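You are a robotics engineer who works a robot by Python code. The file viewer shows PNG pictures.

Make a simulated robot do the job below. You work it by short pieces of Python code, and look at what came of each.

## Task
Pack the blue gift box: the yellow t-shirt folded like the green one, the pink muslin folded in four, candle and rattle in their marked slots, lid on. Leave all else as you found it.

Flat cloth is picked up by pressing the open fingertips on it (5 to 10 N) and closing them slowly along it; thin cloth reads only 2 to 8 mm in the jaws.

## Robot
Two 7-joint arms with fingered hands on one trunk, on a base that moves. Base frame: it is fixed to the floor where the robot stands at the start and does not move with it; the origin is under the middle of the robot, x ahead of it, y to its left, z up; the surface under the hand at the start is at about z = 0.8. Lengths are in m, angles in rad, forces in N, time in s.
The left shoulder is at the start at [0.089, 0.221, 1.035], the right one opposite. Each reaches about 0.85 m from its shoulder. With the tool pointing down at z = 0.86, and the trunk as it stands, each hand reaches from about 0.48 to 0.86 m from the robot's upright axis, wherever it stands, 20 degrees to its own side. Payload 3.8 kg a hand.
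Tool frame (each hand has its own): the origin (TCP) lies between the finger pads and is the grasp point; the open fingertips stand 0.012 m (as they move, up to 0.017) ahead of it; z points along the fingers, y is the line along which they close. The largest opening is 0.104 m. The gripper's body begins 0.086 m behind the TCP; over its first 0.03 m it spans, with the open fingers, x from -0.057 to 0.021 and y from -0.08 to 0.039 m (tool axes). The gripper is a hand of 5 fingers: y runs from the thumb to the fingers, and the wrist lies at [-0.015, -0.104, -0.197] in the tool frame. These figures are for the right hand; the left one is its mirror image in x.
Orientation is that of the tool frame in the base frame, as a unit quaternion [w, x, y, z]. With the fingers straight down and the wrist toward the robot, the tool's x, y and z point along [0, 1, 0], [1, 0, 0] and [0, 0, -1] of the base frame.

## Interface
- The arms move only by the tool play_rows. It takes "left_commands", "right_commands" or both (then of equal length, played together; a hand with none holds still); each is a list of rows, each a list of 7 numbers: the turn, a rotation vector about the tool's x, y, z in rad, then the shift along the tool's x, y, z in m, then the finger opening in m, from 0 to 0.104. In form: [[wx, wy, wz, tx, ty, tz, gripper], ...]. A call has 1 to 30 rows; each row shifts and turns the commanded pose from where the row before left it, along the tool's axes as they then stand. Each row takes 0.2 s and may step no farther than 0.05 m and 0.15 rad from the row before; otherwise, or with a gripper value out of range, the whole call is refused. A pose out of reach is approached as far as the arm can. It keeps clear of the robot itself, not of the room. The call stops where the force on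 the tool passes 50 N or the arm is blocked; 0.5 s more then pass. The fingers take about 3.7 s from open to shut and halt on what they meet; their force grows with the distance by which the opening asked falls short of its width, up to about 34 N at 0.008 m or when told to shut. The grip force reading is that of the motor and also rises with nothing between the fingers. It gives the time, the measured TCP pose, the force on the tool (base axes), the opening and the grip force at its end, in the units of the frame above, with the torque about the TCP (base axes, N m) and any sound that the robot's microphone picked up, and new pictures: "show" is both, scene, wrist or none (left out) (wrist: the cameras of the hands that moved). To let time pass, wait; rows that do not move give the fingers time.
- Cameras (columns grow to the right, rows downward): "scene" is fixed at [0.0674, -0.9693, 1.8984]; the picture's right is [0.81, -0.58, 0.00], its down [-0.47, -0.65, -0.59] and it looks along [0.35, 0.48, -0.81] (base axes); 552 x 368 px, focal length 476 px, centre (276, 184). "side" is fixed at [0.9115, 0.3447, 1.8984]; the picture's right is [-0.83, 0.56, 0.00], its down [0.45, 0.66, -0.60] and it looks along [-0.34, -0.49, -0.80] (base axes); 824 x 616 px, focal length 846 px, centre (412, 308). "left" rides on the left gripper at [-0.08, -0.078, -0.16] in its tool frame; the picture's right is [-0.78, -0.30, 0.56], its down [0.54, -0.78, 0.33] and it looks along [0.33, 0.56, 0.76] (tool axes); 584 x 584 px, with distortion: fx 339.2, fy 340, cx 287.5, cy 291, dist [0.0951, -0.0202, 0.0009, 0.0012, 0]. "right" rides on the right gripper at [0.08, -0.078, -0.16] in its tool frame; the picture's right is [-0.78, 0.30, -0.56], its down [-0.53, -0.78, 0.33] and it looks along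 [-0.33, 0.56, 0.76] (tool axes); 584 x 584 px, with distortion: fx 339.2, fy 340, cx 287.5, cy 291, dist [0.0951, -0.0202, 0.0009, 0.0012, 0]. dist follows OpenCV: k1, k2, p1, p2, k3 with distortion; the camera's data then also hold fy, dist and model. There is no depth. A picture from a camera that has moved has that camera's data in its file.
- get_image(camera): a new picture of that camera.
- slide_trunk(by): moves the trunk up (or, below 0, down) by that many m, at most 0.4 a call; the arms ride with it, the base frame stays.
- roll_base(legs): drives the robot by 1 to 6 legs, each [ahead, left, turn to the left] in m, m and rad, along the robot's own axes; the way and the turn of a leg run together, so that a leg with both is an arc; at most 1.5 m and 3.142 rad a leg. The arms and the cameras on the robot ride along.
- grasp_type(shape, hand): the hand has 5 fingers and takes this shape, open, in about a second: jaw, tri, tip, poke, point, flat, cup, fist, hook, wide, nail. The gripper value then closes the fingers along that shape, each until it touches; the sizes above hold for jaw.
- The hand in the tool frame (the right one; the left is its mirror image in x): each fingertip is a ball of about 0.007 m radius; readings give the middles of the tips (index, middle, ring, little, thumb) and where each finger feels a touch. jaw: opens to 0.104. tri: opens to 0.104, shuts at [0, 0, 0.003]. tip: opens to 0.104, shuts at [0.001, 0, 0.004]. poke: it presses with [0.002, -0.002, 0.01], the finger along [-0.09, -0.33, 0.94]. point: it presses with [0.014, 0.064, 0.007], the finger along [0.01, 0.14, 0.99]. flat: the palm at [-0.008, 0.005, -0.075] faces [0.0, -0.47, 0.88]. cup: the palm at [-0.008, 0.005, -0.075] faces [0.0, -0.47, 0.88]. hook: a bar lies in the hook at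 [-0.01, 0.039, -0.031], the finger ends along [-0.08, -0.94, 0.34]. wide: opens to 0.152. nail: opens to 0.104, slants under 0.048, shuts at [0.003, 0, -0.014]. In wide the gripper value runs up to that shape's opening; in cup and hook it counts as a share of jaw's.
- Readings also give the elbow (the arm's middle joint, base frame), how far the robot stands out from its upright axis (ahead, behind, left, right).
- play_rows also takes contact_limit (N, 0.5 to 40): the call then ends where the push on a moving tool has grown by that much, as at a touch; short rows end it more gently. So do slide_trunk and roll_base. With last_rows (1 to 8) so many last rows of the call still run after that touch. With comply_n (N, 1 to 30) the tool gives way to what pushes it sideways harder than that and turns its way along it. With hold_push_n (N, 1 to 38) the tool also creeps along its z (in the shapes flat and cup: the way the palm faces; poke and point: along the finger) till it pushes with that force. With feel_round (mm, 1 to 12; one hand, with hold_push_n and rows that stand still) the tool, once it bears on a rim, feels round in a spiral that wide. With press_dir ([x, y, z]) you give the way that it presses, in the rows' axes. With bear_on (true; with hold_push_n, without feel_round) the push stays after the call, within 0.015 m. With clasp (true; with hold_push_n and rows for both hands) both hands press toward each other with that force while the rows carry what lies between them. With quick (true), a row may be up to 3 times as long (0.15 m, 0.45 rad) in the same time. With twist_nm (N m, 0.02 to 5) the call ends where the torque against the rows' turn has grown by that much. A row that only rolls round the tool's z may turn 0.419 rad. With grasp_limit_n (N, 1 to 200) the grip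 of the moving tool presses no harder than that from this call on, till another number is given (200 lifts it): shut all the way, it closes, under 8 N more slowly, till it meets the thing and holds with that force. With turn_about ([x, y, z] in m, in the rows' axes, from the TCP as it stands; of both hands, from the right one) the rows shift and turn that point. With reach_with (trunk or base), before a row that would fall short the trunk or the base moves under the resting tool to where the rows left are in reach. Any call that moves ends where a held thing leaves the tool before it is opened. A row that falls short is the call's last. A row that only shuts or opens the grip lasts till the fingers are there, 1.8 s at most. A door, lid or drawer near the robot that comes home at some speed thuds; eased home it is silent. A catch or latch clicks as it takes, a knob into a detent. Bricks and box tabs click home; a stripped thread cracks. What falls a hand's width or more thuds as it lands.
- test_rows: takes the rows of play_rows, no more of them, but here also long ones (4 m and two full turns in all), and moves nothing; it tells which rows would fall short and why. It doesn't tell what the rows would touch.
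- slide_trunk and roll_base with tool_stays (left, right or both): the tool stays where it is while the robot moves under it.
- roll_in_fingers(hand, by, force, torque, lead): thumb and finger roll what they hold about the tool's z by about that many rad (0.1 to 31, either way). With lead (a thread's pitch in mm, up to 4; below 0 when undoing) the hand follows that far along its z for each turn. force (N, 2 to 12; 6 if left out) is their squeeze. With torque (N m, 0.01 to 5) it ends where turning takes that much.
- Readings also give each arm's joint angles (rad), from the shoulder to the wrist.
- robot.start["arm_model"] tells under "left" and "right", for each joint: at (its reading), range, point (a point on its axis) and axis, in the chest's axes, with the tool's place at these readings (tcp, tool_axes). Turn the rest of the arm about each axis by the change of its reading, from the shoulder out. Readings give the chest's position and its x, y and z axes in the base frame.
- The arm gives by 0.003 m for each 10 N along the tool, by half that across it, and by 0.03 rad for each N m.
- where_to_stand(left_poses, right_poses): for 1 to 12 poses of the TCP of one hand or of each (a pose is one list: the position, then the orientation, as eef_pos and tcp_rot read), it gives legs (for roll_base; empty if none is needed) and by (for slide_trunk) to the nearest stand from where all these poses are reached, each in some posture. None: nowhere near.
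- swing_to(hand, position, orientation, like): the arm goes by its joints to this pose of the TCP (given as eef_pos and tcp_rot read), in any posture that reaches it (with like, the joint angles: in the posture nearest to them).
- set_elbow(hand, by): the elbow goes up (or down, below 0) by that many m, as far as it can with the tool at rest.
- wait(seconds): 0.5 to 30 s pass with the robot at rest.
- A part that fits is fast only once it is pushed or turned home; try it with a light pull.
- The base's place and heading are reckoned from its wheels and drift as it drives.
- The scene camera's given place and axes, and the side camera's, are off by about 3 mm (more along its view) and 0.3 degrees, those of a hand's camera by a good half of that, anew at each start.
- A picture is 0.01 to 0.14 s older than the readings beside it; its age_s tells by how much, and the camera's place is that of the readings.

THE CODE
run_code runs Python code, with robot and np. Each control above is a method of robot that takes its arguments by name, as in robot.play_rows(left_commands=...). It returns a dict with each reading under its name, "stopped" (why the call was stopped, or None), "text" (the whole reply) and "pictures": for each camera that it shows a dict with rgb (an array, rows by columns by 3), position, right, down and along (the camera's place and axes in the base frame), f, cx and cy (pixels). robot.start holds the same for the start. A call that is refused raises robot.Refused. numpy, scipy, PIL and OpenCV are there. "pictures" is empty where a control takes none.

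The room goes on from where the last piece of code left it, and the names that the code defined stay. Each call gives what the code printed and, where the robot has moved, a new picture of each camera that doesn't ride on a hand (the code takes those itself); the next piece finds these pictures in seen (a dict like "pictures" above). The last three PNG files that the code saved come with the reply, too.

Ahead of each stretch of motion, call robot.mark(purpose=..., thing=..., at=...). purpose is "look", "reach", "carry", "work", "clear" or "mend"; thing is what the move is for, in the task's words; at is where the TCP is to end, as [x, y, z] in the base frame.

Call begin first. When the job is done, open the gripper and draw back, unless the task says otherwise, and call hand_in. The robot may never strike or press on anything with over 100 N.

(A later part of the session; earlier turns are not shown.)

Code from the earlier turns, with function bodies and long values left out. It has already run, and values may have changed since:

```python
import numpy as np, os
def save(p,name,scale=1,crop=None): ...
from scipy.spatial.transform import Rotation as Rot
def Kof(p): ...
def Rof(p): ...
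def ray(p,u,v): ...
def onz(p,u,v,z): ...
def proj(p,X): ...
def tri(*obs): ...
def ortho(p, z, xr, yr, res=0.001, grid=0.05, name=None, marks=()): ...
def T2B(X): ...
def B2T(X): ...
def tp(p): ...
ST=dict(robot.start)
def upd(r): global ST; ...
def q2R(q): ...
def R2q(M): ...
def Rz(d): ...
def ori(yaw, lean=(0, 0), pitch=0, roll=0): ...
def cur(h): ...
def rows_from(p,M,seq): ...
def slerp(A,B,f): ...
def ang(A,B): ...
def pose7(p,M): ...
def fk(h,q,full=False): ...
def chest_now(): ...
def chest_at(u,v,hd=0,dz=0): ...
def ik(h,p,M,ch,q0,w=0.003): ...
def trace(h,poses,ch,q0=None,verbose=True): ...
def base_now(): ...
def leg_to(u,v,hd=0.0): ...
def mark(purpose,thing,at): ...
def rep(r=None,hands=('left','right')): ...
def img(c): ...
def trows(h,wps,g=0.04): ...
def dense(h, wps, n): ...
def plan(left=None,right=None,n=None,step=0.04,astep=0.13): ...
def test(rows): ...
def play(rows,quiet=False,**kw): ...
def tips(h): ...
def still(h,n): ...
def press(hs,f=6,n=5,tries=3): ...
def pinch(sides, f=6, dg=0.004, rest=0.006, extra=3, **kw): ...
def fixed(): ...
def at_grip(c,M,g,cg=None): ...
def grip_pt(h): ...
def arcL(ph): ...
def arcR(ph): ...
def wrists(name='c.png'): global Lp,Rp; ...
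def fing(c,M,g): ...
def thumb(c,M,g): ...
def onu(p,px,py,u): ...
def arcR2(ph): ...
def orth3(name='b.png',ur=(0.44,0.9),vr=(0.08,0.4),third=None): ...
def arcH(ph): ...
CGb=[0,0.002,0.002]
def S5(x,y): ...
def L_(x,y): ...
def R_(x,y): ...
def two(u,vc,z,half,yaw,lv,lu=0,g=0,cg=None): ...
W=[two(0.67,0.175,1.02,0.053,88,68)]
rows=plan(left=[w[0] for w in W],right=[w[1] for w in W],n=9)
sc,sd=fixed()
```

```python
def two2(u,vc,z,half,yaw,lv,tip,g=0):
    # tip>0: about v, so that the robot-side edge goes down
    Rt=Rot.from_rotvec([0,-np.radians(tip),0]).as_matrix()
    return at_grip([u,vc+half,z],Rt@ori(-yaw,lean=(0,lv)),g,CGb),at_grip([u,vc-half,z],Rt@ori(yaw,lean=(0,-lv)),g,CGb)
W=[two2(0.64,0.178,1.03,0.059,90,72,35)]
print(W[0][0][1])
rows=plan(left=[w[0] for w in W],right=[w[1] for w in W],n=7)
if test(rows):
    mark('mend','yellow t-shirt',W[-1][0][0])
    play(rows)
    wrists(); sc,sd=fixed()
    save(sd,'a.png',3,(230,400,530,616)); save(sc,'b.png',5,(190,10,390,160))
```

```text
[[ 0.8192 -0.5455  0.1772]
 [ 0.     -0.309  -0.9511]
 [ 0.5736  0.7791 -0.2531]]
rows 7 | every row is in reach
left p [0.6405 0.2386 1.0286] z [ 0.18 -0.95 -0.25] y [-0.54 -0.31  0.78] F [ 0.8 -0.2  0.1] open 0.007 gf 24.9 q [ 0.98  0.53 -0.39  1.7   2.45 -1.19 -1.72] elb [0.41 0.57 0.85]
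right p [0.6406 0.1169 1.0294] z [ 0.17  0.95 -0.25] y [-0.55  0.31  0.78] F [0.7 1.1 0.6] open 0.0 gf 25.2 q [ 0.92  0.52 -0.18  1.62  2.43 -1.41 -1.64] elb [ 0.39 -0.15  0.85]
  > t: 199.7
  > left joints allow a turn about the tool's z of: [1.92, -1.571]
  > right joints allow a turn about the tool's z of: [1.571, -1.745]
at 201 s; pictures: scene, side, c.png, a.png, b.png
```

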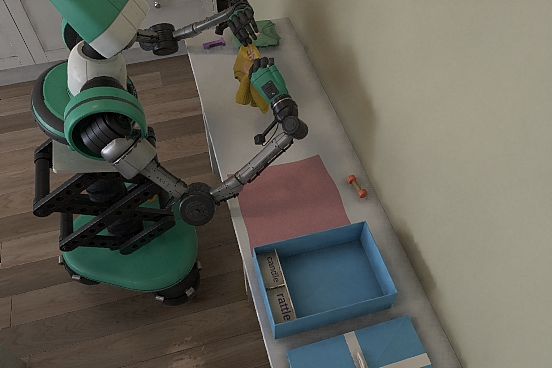

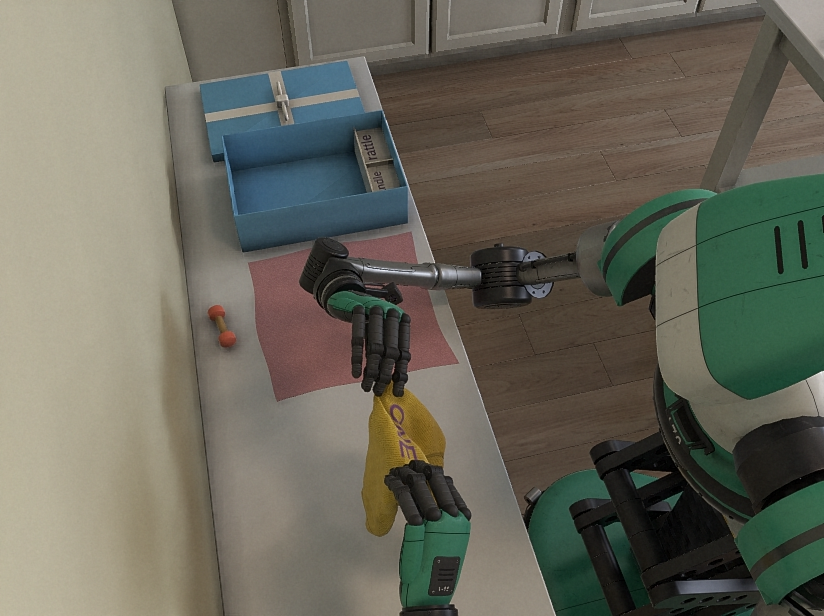

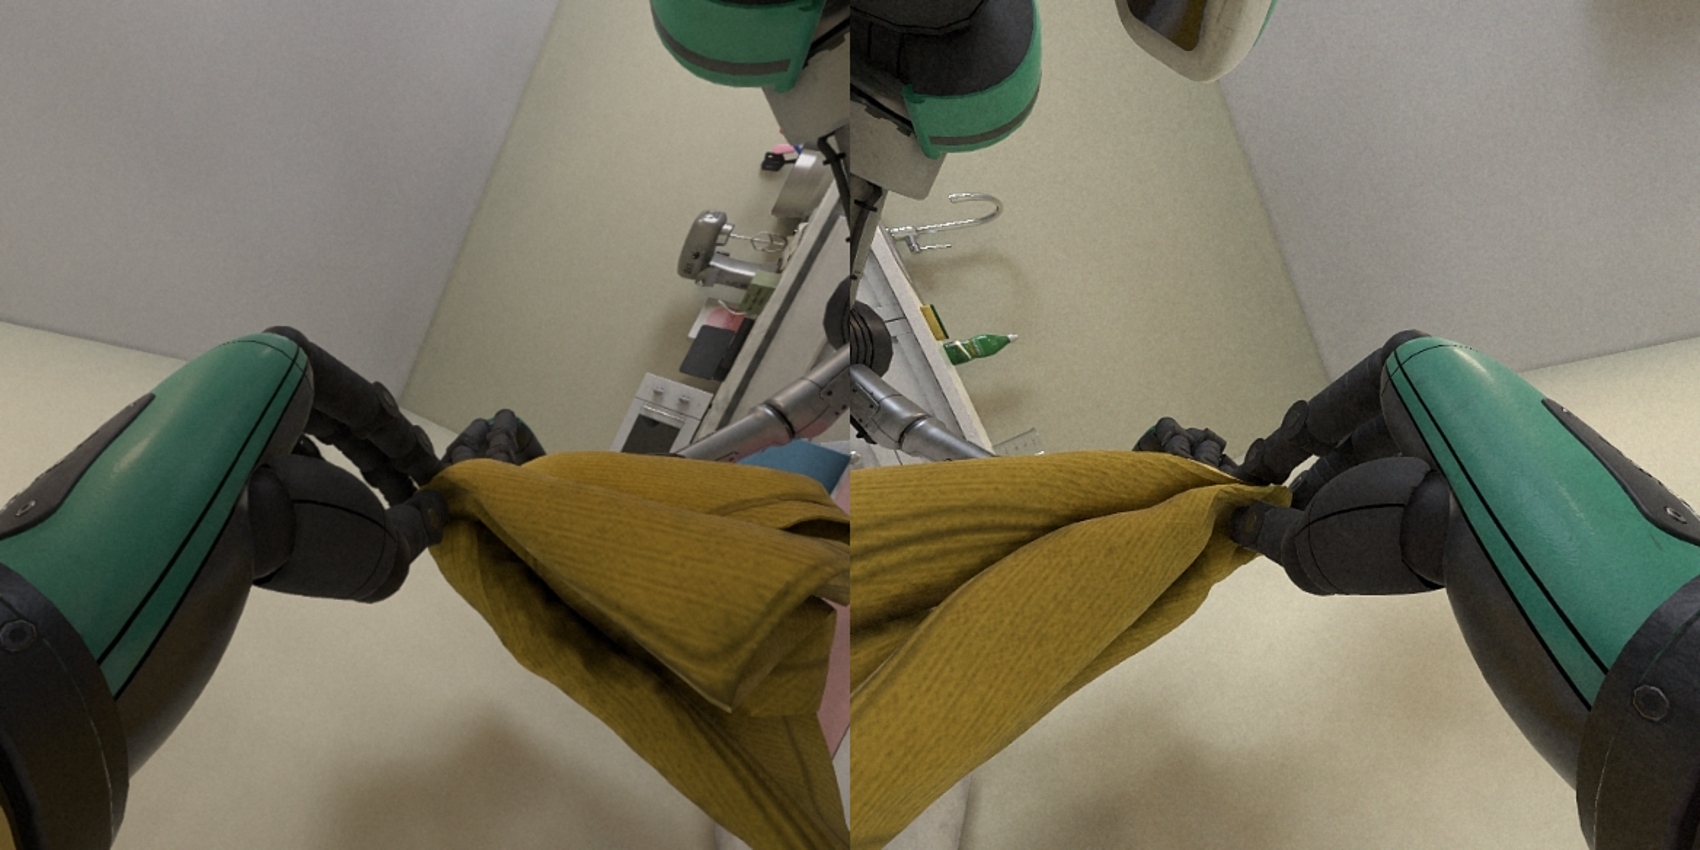

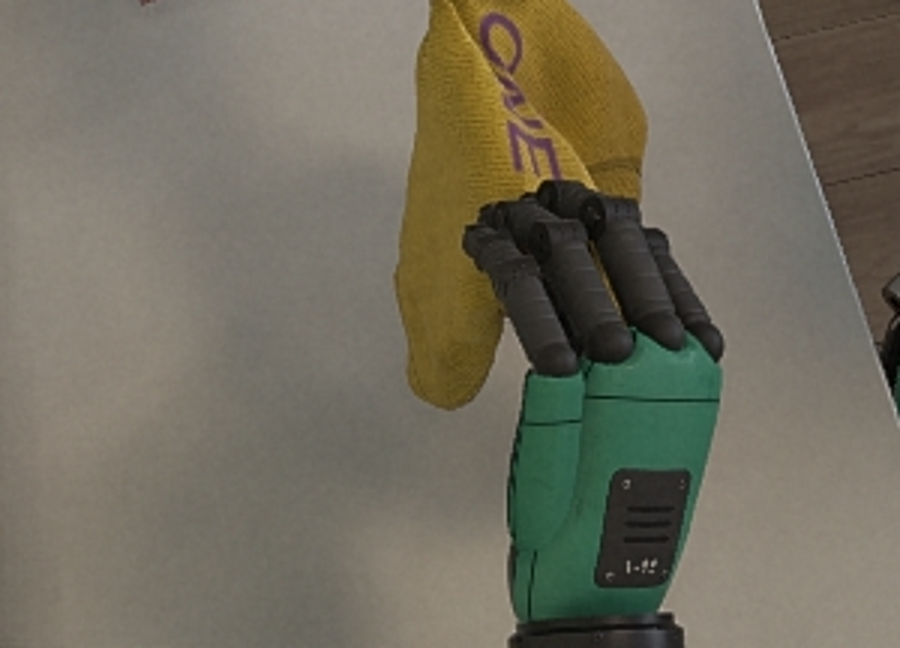

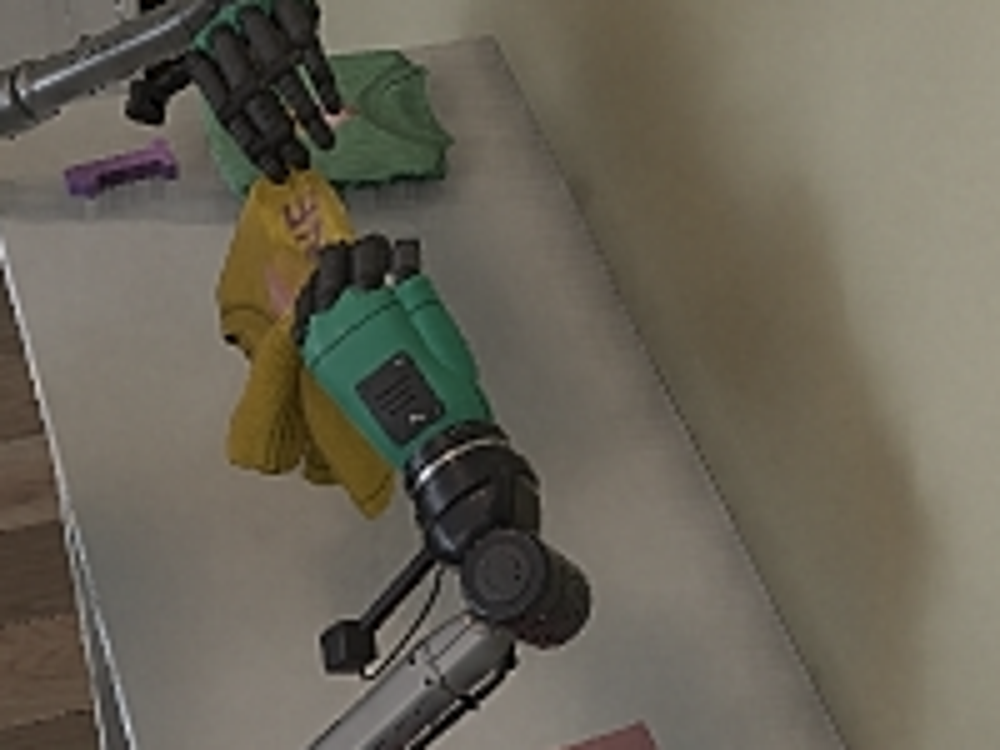

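```python
W=[two2(0.52,0.19,1.03,0.058,88,68,25),two2(0.425,0.195,0.99,0.057,85,64,15),two2(0.43,0.195,0.925,0.057,85,60,5),two2(0.54,0.19,0.895,0.057,88,56,0),two2(0.70,0.185,0.865,0.056,90,50,0)]
rows=plan(left=[w[0] for w in W],right=[w[1] for w in W],n=24)
test(rows)
print({k:v for k,v in ST.items() if 'stands' in k or 'chest' in k})
```

```text
rows 24 | left hand would fall short: row 8, 9 (row 8: joint 4 at its end (1 is at the shoulder); short by 0.011 m and 0.017 rad; another posture of the arm reaches the last pose; with reach_with the robot looks for a place from which the rows are in reach) / right hand would fall short: row 9 (row 9: joint 4 at its end (1 is at the shoulder); short by 0.013 m and 0.035 rad; another posture of the arm reaches the last pose; with reach_with the robot looks for a place from which the rows are in reach)
{'stands out': [0.6, 0.36, 0.43, 0.43], 'chest position': [0.2442, 0.1428, 1.0442], 'chest axes': [[0.8981, -0.3379, -0.2813], [0.3522, 0.9359, 0.0], [0.2633, -0.0991, 0.9596]]}
at 201 s; pictures: scene, side
```

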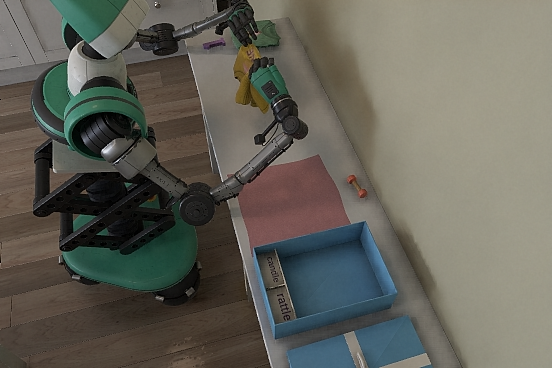

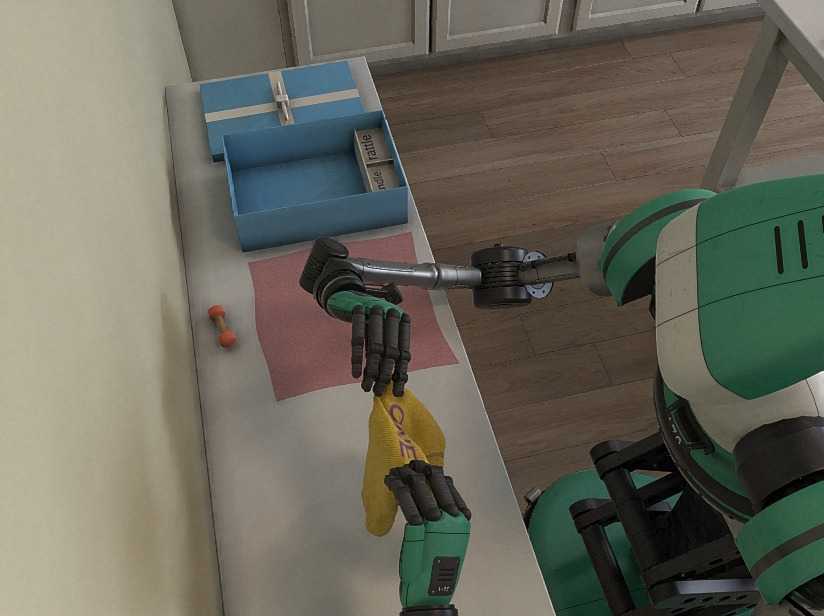

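```python
W=[two2(0.53,0.19,1.025,0.058,88,66,25),two2(0.445,0.195,0.975,0.057,88,60,18),two2(0.445,0.195,0.915,0.057,88,56,8),two2(0.55,0.19,0.89,0.057,88,52,0),two2(0.70,0.185,0.865,0.056,90,46,0)]
ch=chest_at(*base_now())
for i,h in enumerate(('left','right')): trace(h,[(w[i][0],w[i][1]) for w in W],ch)
rows=plan(left=[w[0] for w in W],right=[w[1] for w in W],n=22)
test(rows)
```

```text
left [0.53  0.251 1.024] err 0.0000 0.000 q [ 0.66  0.82 -0.25  2.21  2.47 -0.9  -1.44] elb [0.32 0.65 0.85] wr [0.55 0.47 1.01]
left [0.445 0.255 0.974] err 0.0129 0.031 q [ 0.23  0.96 -0.04  2.46  2.46 -0.84 -1.43] elb [0.24 0.68 0.86] wr [0.47 0.48 0.98]
left [0.445 0.255 0.914] err 0.0046 0.011 q [ 0.07  1.02 -0.07  2.46  2.42 -0.79 -1.42] elb [0.21 0.69 0.88] wr [0.46 0.48 0.94]
left [0.55 0.25 0.89] err 0.0000 0.000 q [ 0.58  0.87 -0.43  2.1   2.27 -0.89 -1.17] elb [0.3  0.66 0.85] wr [0.56 0.47 0.93]
left [0.7   0.244 0.865] err 0.0000 0.000 q [ 1.05  0.55 -0.63  1.42  2.15 -1.18 -1.25] elb [0.41 0.58 0.87] wr [0.72 0.46 0.93]
right [0.53  0.129 1.024] err 0.0000 0.000 q [ 0.51  0.7   0.03  2.17  2.42 -1.14 -1.34] elb [ 0.3  -0.19  0.83] wr [ 0.55 -0.09  1.01]
right [0.445 0.135 0.974] err 0.0054 0.012 q [ 0.08  0.68  0.27  2.46  2.34 -1.15 -1.25] elb [ 0.2  -0.19  0.81] wr [ 0.46 -0.09  0.98]
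right [0.445 0.135 0.914] err 0.0000 0.000 q [-0.08  0.7   0.24  2.45  2.26 -1.14 -1.23] elb [ 0.17 -0.2   0.82] wr [ 0.45 -0.09  0.94]
right [0.55 0.13 0.89] err 0.0000 0.000 q [ 0.38  0.73 -0.08  2.06  2.19 -1.18 -1.1 ] elb [ 0.27 -0.19  0.82] wr [ 0.56 -0.09  0.93]
right [0.7   0.126 0.865] err 0.0000 0.000 q [ 0.95  0.52 -0.35  1.38  2.04 -1.41 -1.23] elb [ 0.4  -0.14  0.85] wr [ 0.71 -0.09  0.93]
rows 22 | left hand would fall short: row 8, 9 (row 8: joint 4 at its end (1 is at the shoulder); short by 0.005 m and 0.0 rad; another posture of the arm reaches the last pose; with reach_with the robot looks for a place from which the rows are in reach)
at 201 s; pictures: scene, side
```

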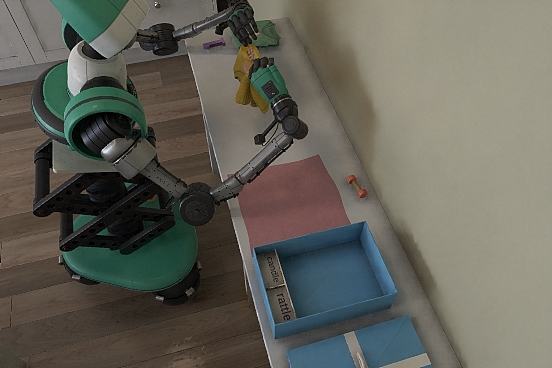

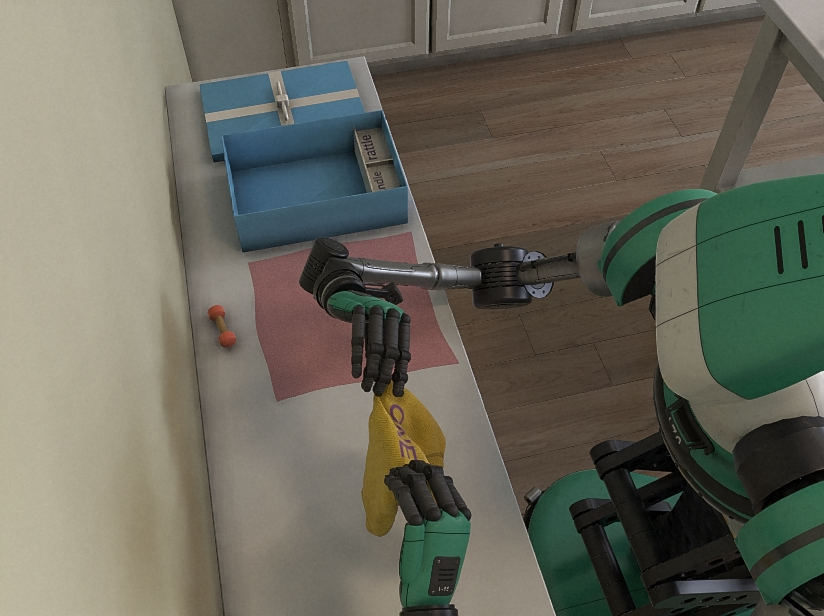

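```python
W=[two2(0.53,0.19,1.025,0.058,90,66,25),two2(0.452,0.195,0.972,0.057,91,60,20),two2(0.450,0.195,0.915,0.057,91,56,10),two2(0.55,0.19,0.888,0.057,90,52,0)]
rows=plan(left=[w[0] for w in W],right=[w[1] for w in W],n=17)
if test(rows):
    mark('mend','yellow t-shirt',W[-1][0][0])
    play(rows)
    wrists(); sc,sd=fixed()
    save(sd,'a.png',3,(300,360,600,600)); save(sc,'b.png',5,(160,40,360,190))
```

```text
rows 17 | every row is in reach
left p [0.5504 0.2517 0.8876] z [-0.   -0.79 -0.62] y [-0.01 -0.62  0.79] F [ 0.3 -0.6 -0.4] open 0.0067 gf 25.2 q [ 0.56  0.86 -0.39  2.09  2.28 -0.94 -1.2 ] elb [0.3  0.65 0.85]
right p [0.5505 0.1298 0.8871] z [ 0.    0.79 -0.62] y [-0.    0.62  0.79] F [0.3 1.1 0.9] open 0.0 gf 25.3 q [ 0.44  0.83 -0.18  2.05  2.29 -1.12 -1.2 ] elb [ 0.27 -0.22  0.84]
  > t: 205.3
  > left joints allow a turn about the tool's z of: [2.618, -0.698]
  > right joints allow a turn about the tool's z of: [1.222, -2.443]
at 205 s; pictures: scene, side, c.png, a.png, b.png
```

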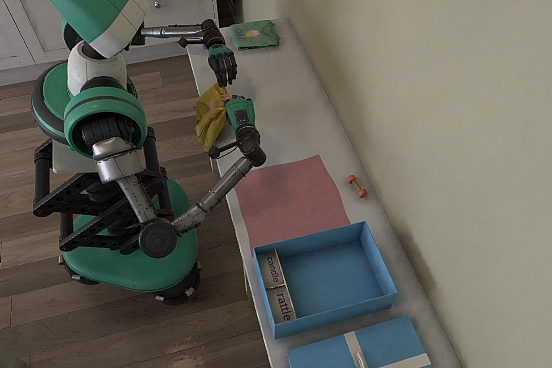

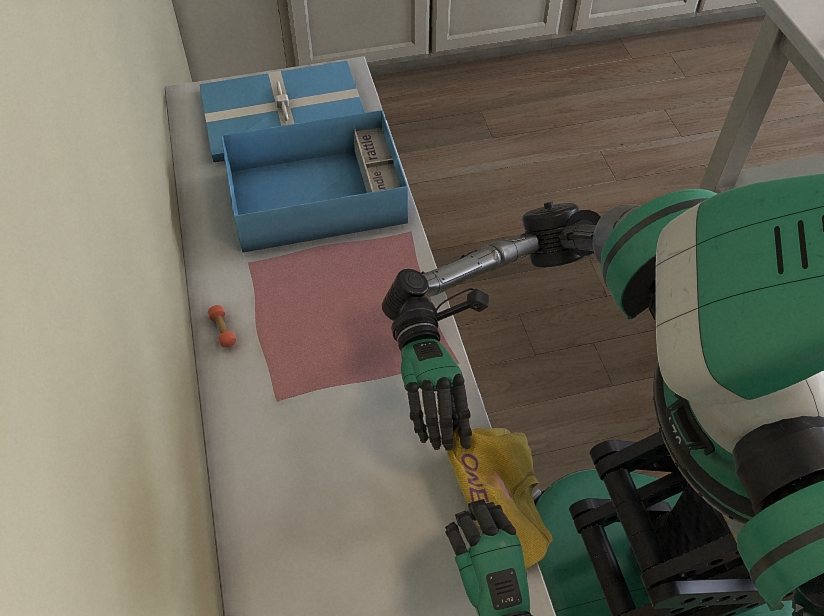

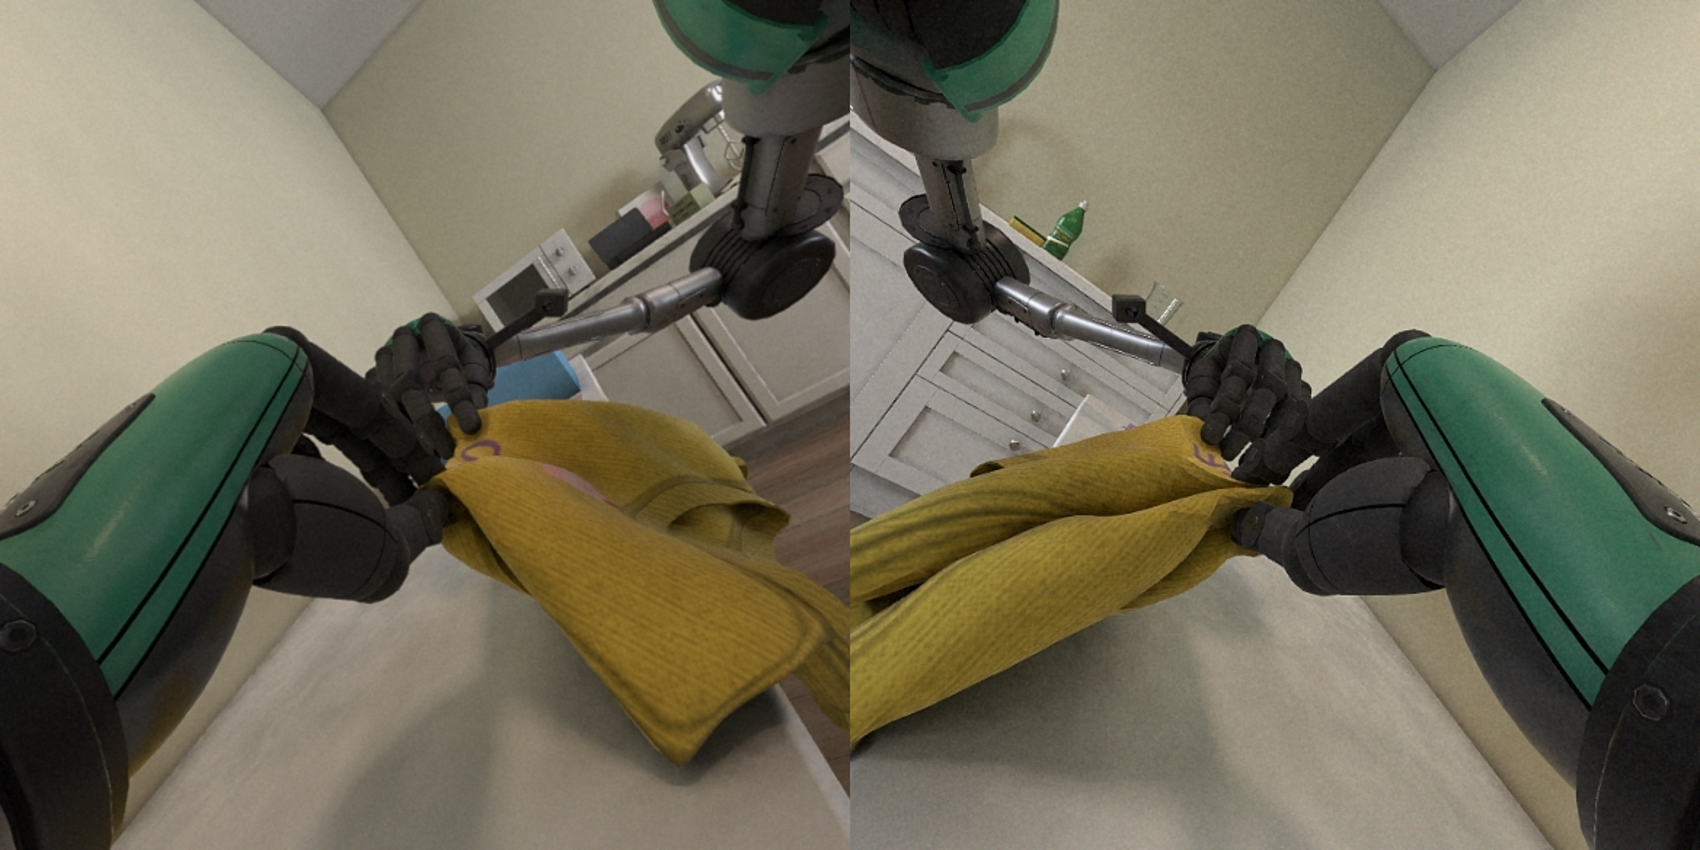

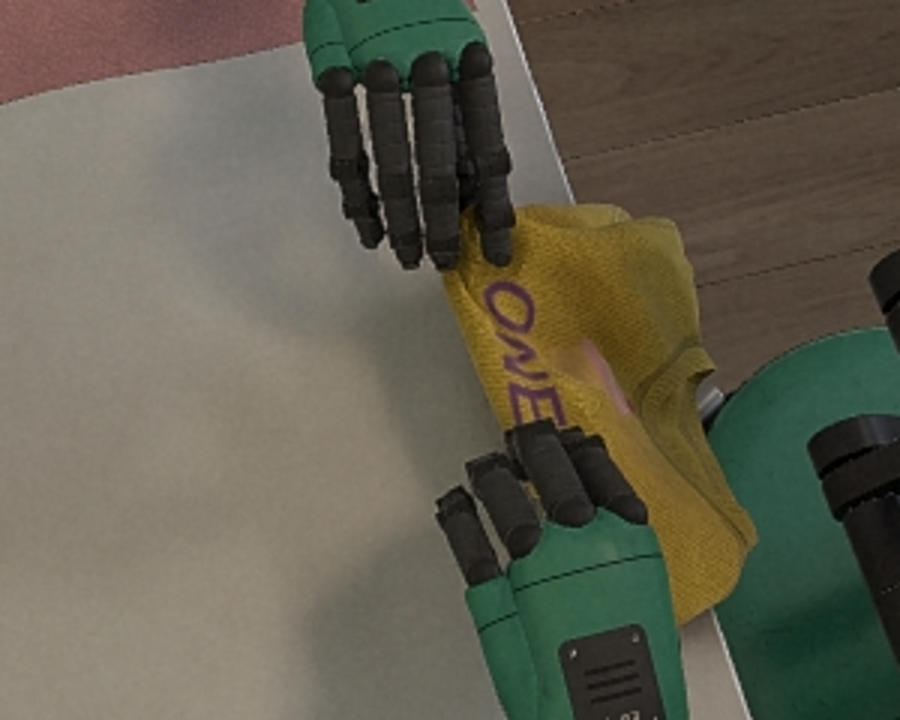

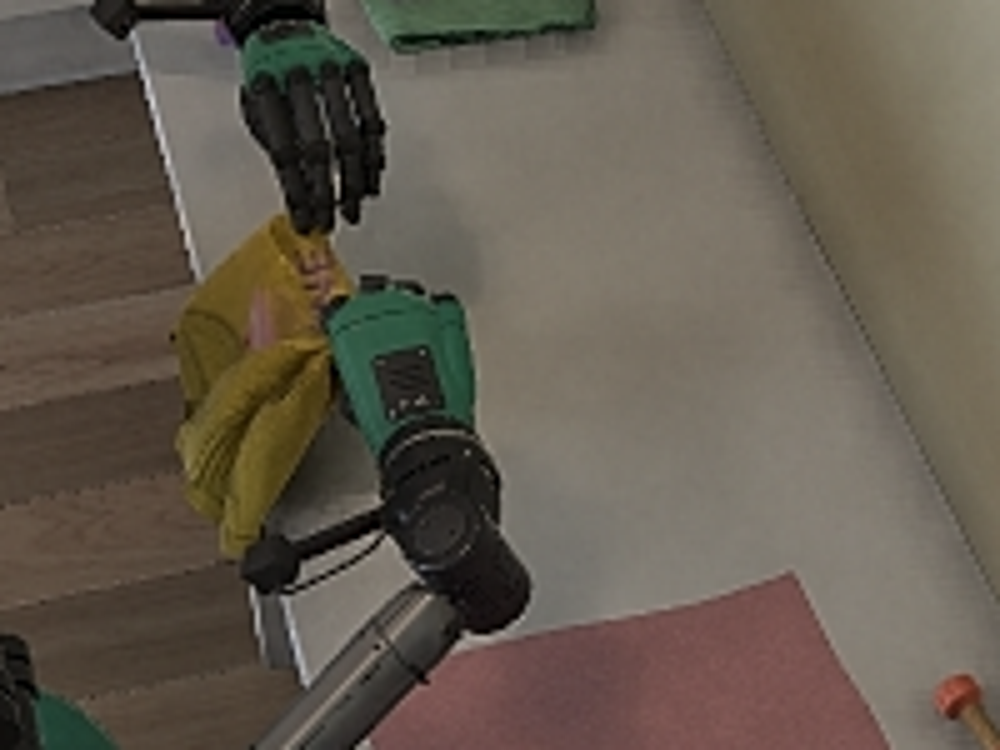

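```python
W=[two2(0.62,0.19,0.862,0.057,90,48,0),two2(0.72,0.19,0.848,0.057,90,44,0)]
rows=plan(left=[w[0] for w in W],right=[w[1] for w in W],n=8)
if test(rows):
    mark('mend','yellow t-shirt',W[-1][0][0])
    play(rows)
    wrists(); sc,sd=fixed()
    save(sd,'a.png',3,(230,380,530,616)); save(sc,'b.png',5,(180,30,380,180))
```

```text
rows 8 | every row is in reach
left p [0.7203 0.2503 0.8485] z [-0.   -0.7  -0.72] y [ 0.   -0.72  0.7 ] F [ 0.  -1.3 -0.6] open 0.0067 gf 24.9 q [ 1.09  0.52 -0.63  1.31  2.12 -1.23 -1.28] elb [0.43 0.57 0.87]
right p [0.7193 0.1303 0.8477] z [-0.01  0.69 -0.72] y [-0.    0.72  0.69] F [-0.3  1.4  0.9] open 0.0 gf 24.7 q [ 1.06  0.53 -0.51  1.25  2.1  -1.38 -1.31] elb [ 0.42 -0.14  0.87]
  > t: 207.4
  > left joints allow a turn about the tool's z of: [1.745, -0.873]
  > right joints allow a turn about the tool's z of: [4.189, -1.745]
at 208 s; pictures: scene, side, c.png, a.png, b.png
```

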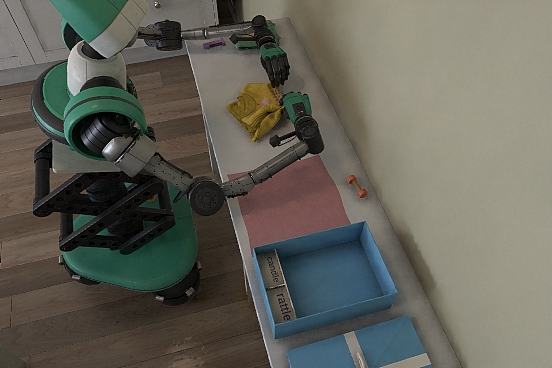

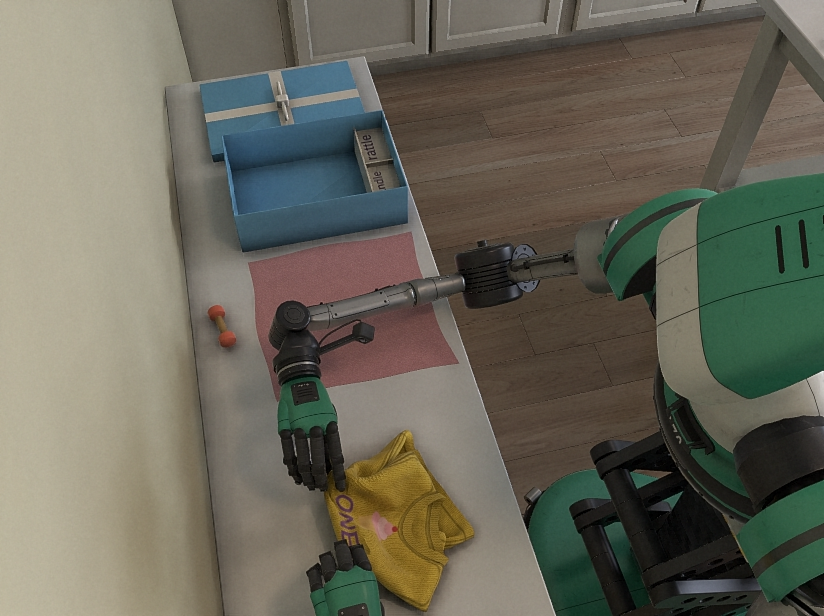

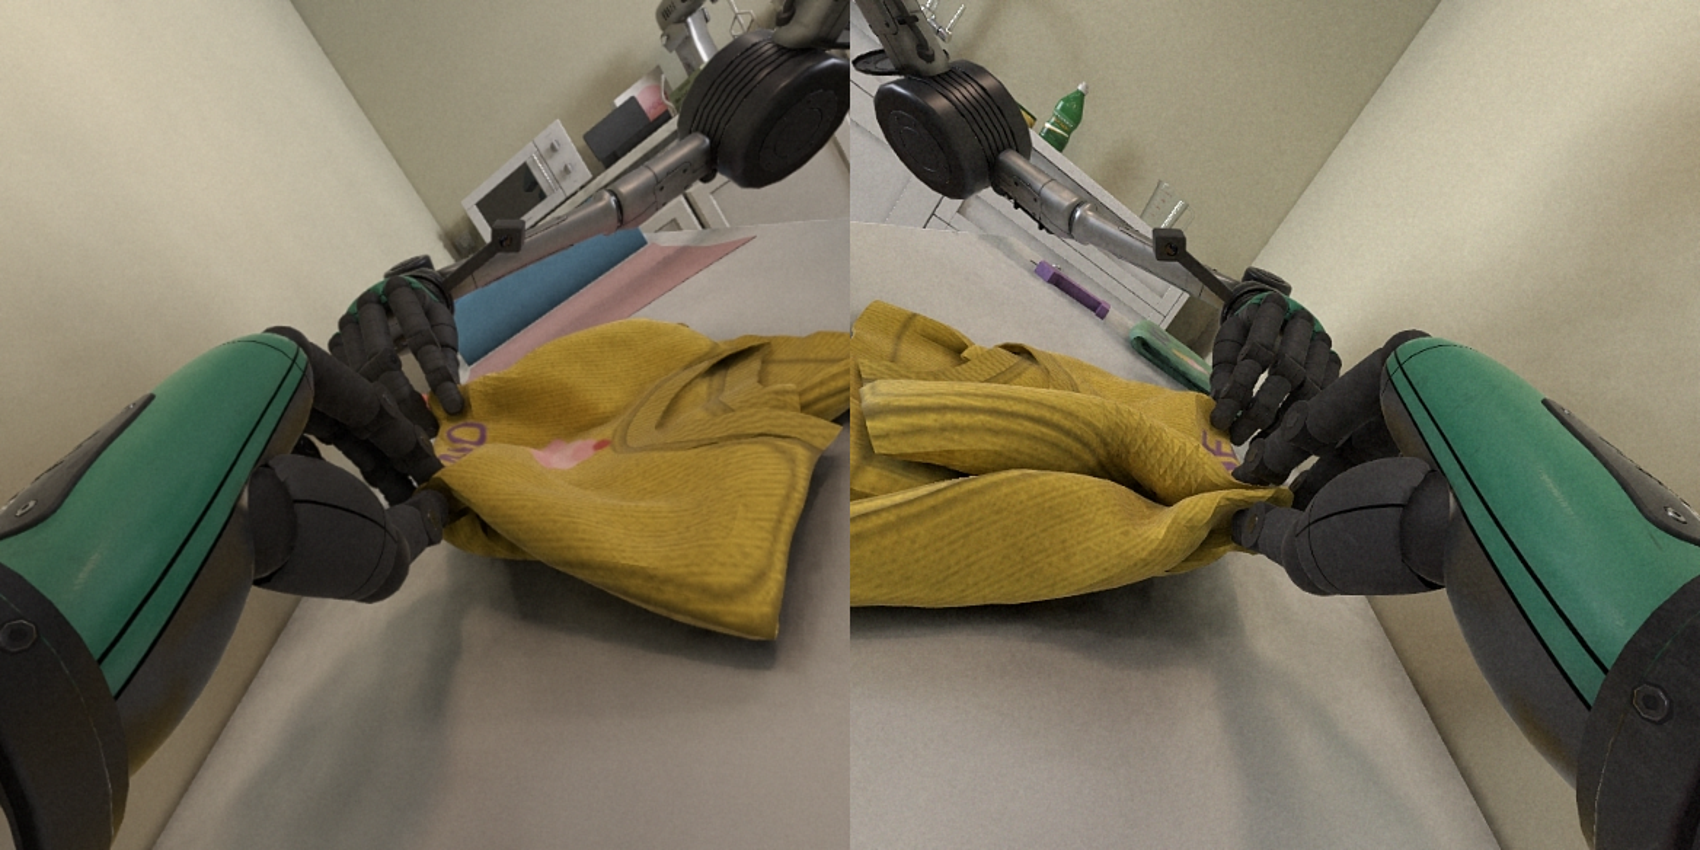

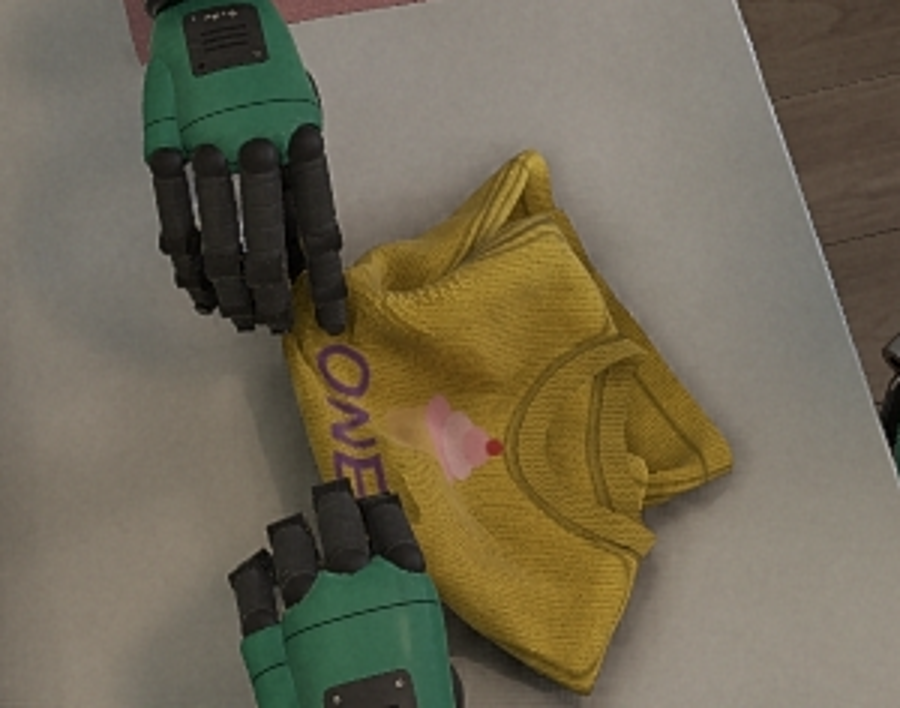

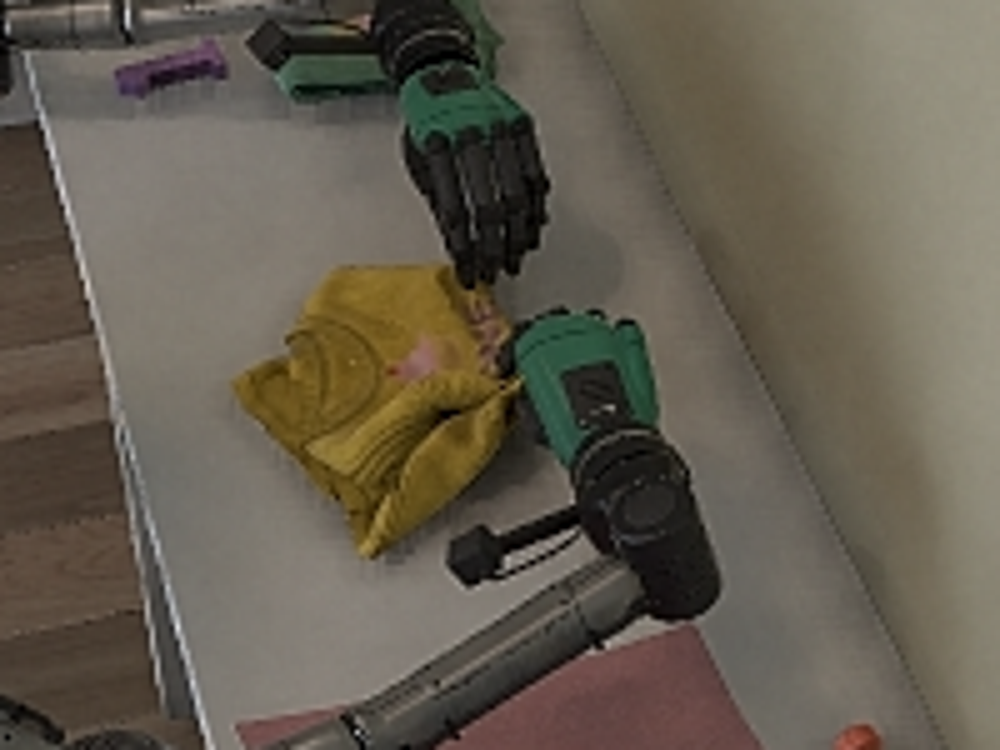

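```python
def pair(cR,ang_,half2,z,yaw,lv,tip=0,g=0,yawR=None):
    # right grip at cR; left grip at distance half2, direction turned by ang_ (deg, + = left grip toward the robot)
    a=np.radians(ang_); d=np.array([-np.sin(a),np.cos(a),0]); Rt=Rot.from_rotvec([0,-np.radians(tip),0]).as_matrix()
    ML=Rz(ang_)@Rt@ori(-yaw,lean=(0,lv)); MR=Rz(ang_ if yawR is None else yawR)@Rt@ori(yaw,lean=(0,-lv))
    c=np.array([cR[0],cR[1],z])
    return at_grip(c+d*half2,ML,g,CGb),at_grip(c,MR,g,CGb)
print(Rz(10))
W=[pair((0.722,0.10),8,0.112,0.850,90,44,-8,yawR=0),pair((0.722,0.085),20,0.110,0.850,92,42,-10,yawR=5)]
rows=plan(left=[w[0] for w in W],right=[w[1] for w in W],n=5)
ch=chest_at(*base_now())
for i,h in enumerate(('left','right')): trace(h,[(w[i][0],w[i][1]) for w in W],ch)
test(rows)
```

```text
[[ 0.9848 -0.1736  0.    ]
 [ 0.1736  0.9848  0.    ]
 [ 0.      0.      1.    ]]
left [0.706 0.214 0.85 ] err 0.0000 0.000 q [ 1.03  0.53 -0.68  1.48  2.04 -1.   -1.03] elb [0.41 0.57 0.86] wr [0.7  0.43 0.92]
left [0.684 0.191 0.85 ] err 0.0000 0.000 q [ 0.96  0.64 -0.75  1.76  1.82 -0.7  -0.73] elb [0.39 0.6  0.86] wr [0.64 0.4  0.92]
right [0.722 0.097 0.85 ] err 0.0000 0.000 q [ 1.1   0.56 -0.5   1.14  2.14 -1.47 -1.23] elb [ 0.42 -0.14  0.88] wr [ 0.75 -0.11  0.92]
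right [0.722 0.082 0.85 ] err 0.0000 0.000 q [ 1.22  0.51 -0.55  0.95  2.13 -1.65 -1.29] elb [ 0.44 -0.13  0.9 ] wr [ 0.77 -0.12  0.92]
rows 5 | every row is in reach
at 208 s; pictures: scene, side
```

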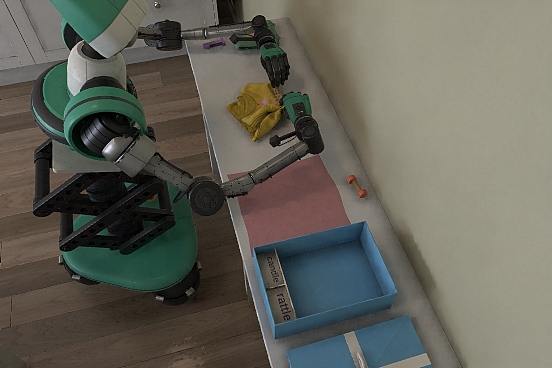

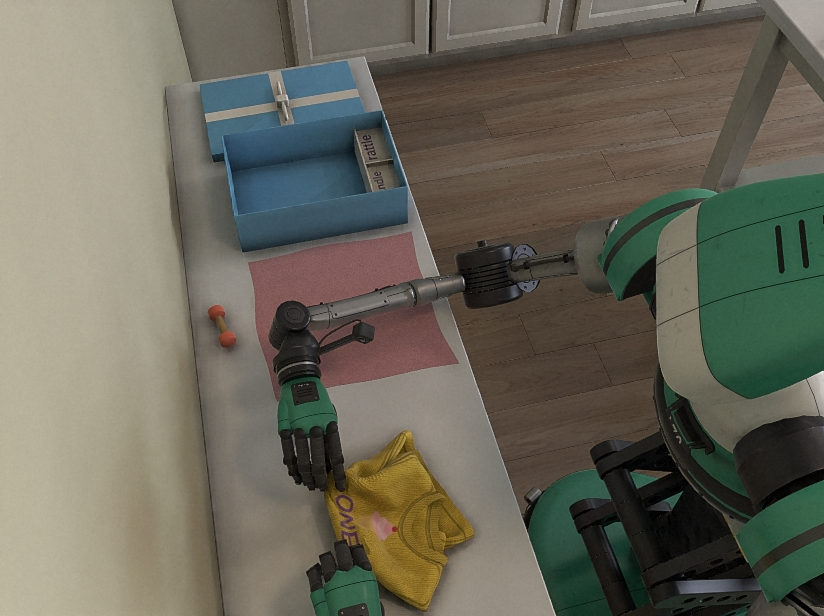

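```python
mark('mend','yellow t-shirt',W[-1][0][0])
play(rows)
wrists(); sc,sd=fixed()
save(sd,'a.png',3,(230,380,530,616)); save(sc,'b.png',5,(180,30,380,180))
```

```text
left p [0.6831 0.1907 0.8503] z [ 0.11 -0.67 -0.73] y [ 0.33 -0.67  0.66] F [ 0.6 -0.3 -0.1] open 0.0046 gf 24.7 q [ 0.97  0.68 -0.78  1.79  1.84 -0.66 -0.72] elb [0.39 0.6  0.86]
right p [0.7224 0.0817 0.8502] z [-0.18  0.66 -0.73] y [0.02 0.75 0.66] F [0.  1.4 0.9] open 0.0 gf 24.0 q [ 1.22  0.5  -0.54  0.96  2.12 -1.64 -1.28] elb [ 0.44 -0.13  0.9 ]
  > t: 209.9
  > left joints allow a turn about the tool's z of: [2.618, -0.175]
  > right joints allow a turn about the tool's z of: [3.84, -0.349]
at 210 s; pictures: scene, side, c.png, a.png, b.png
```

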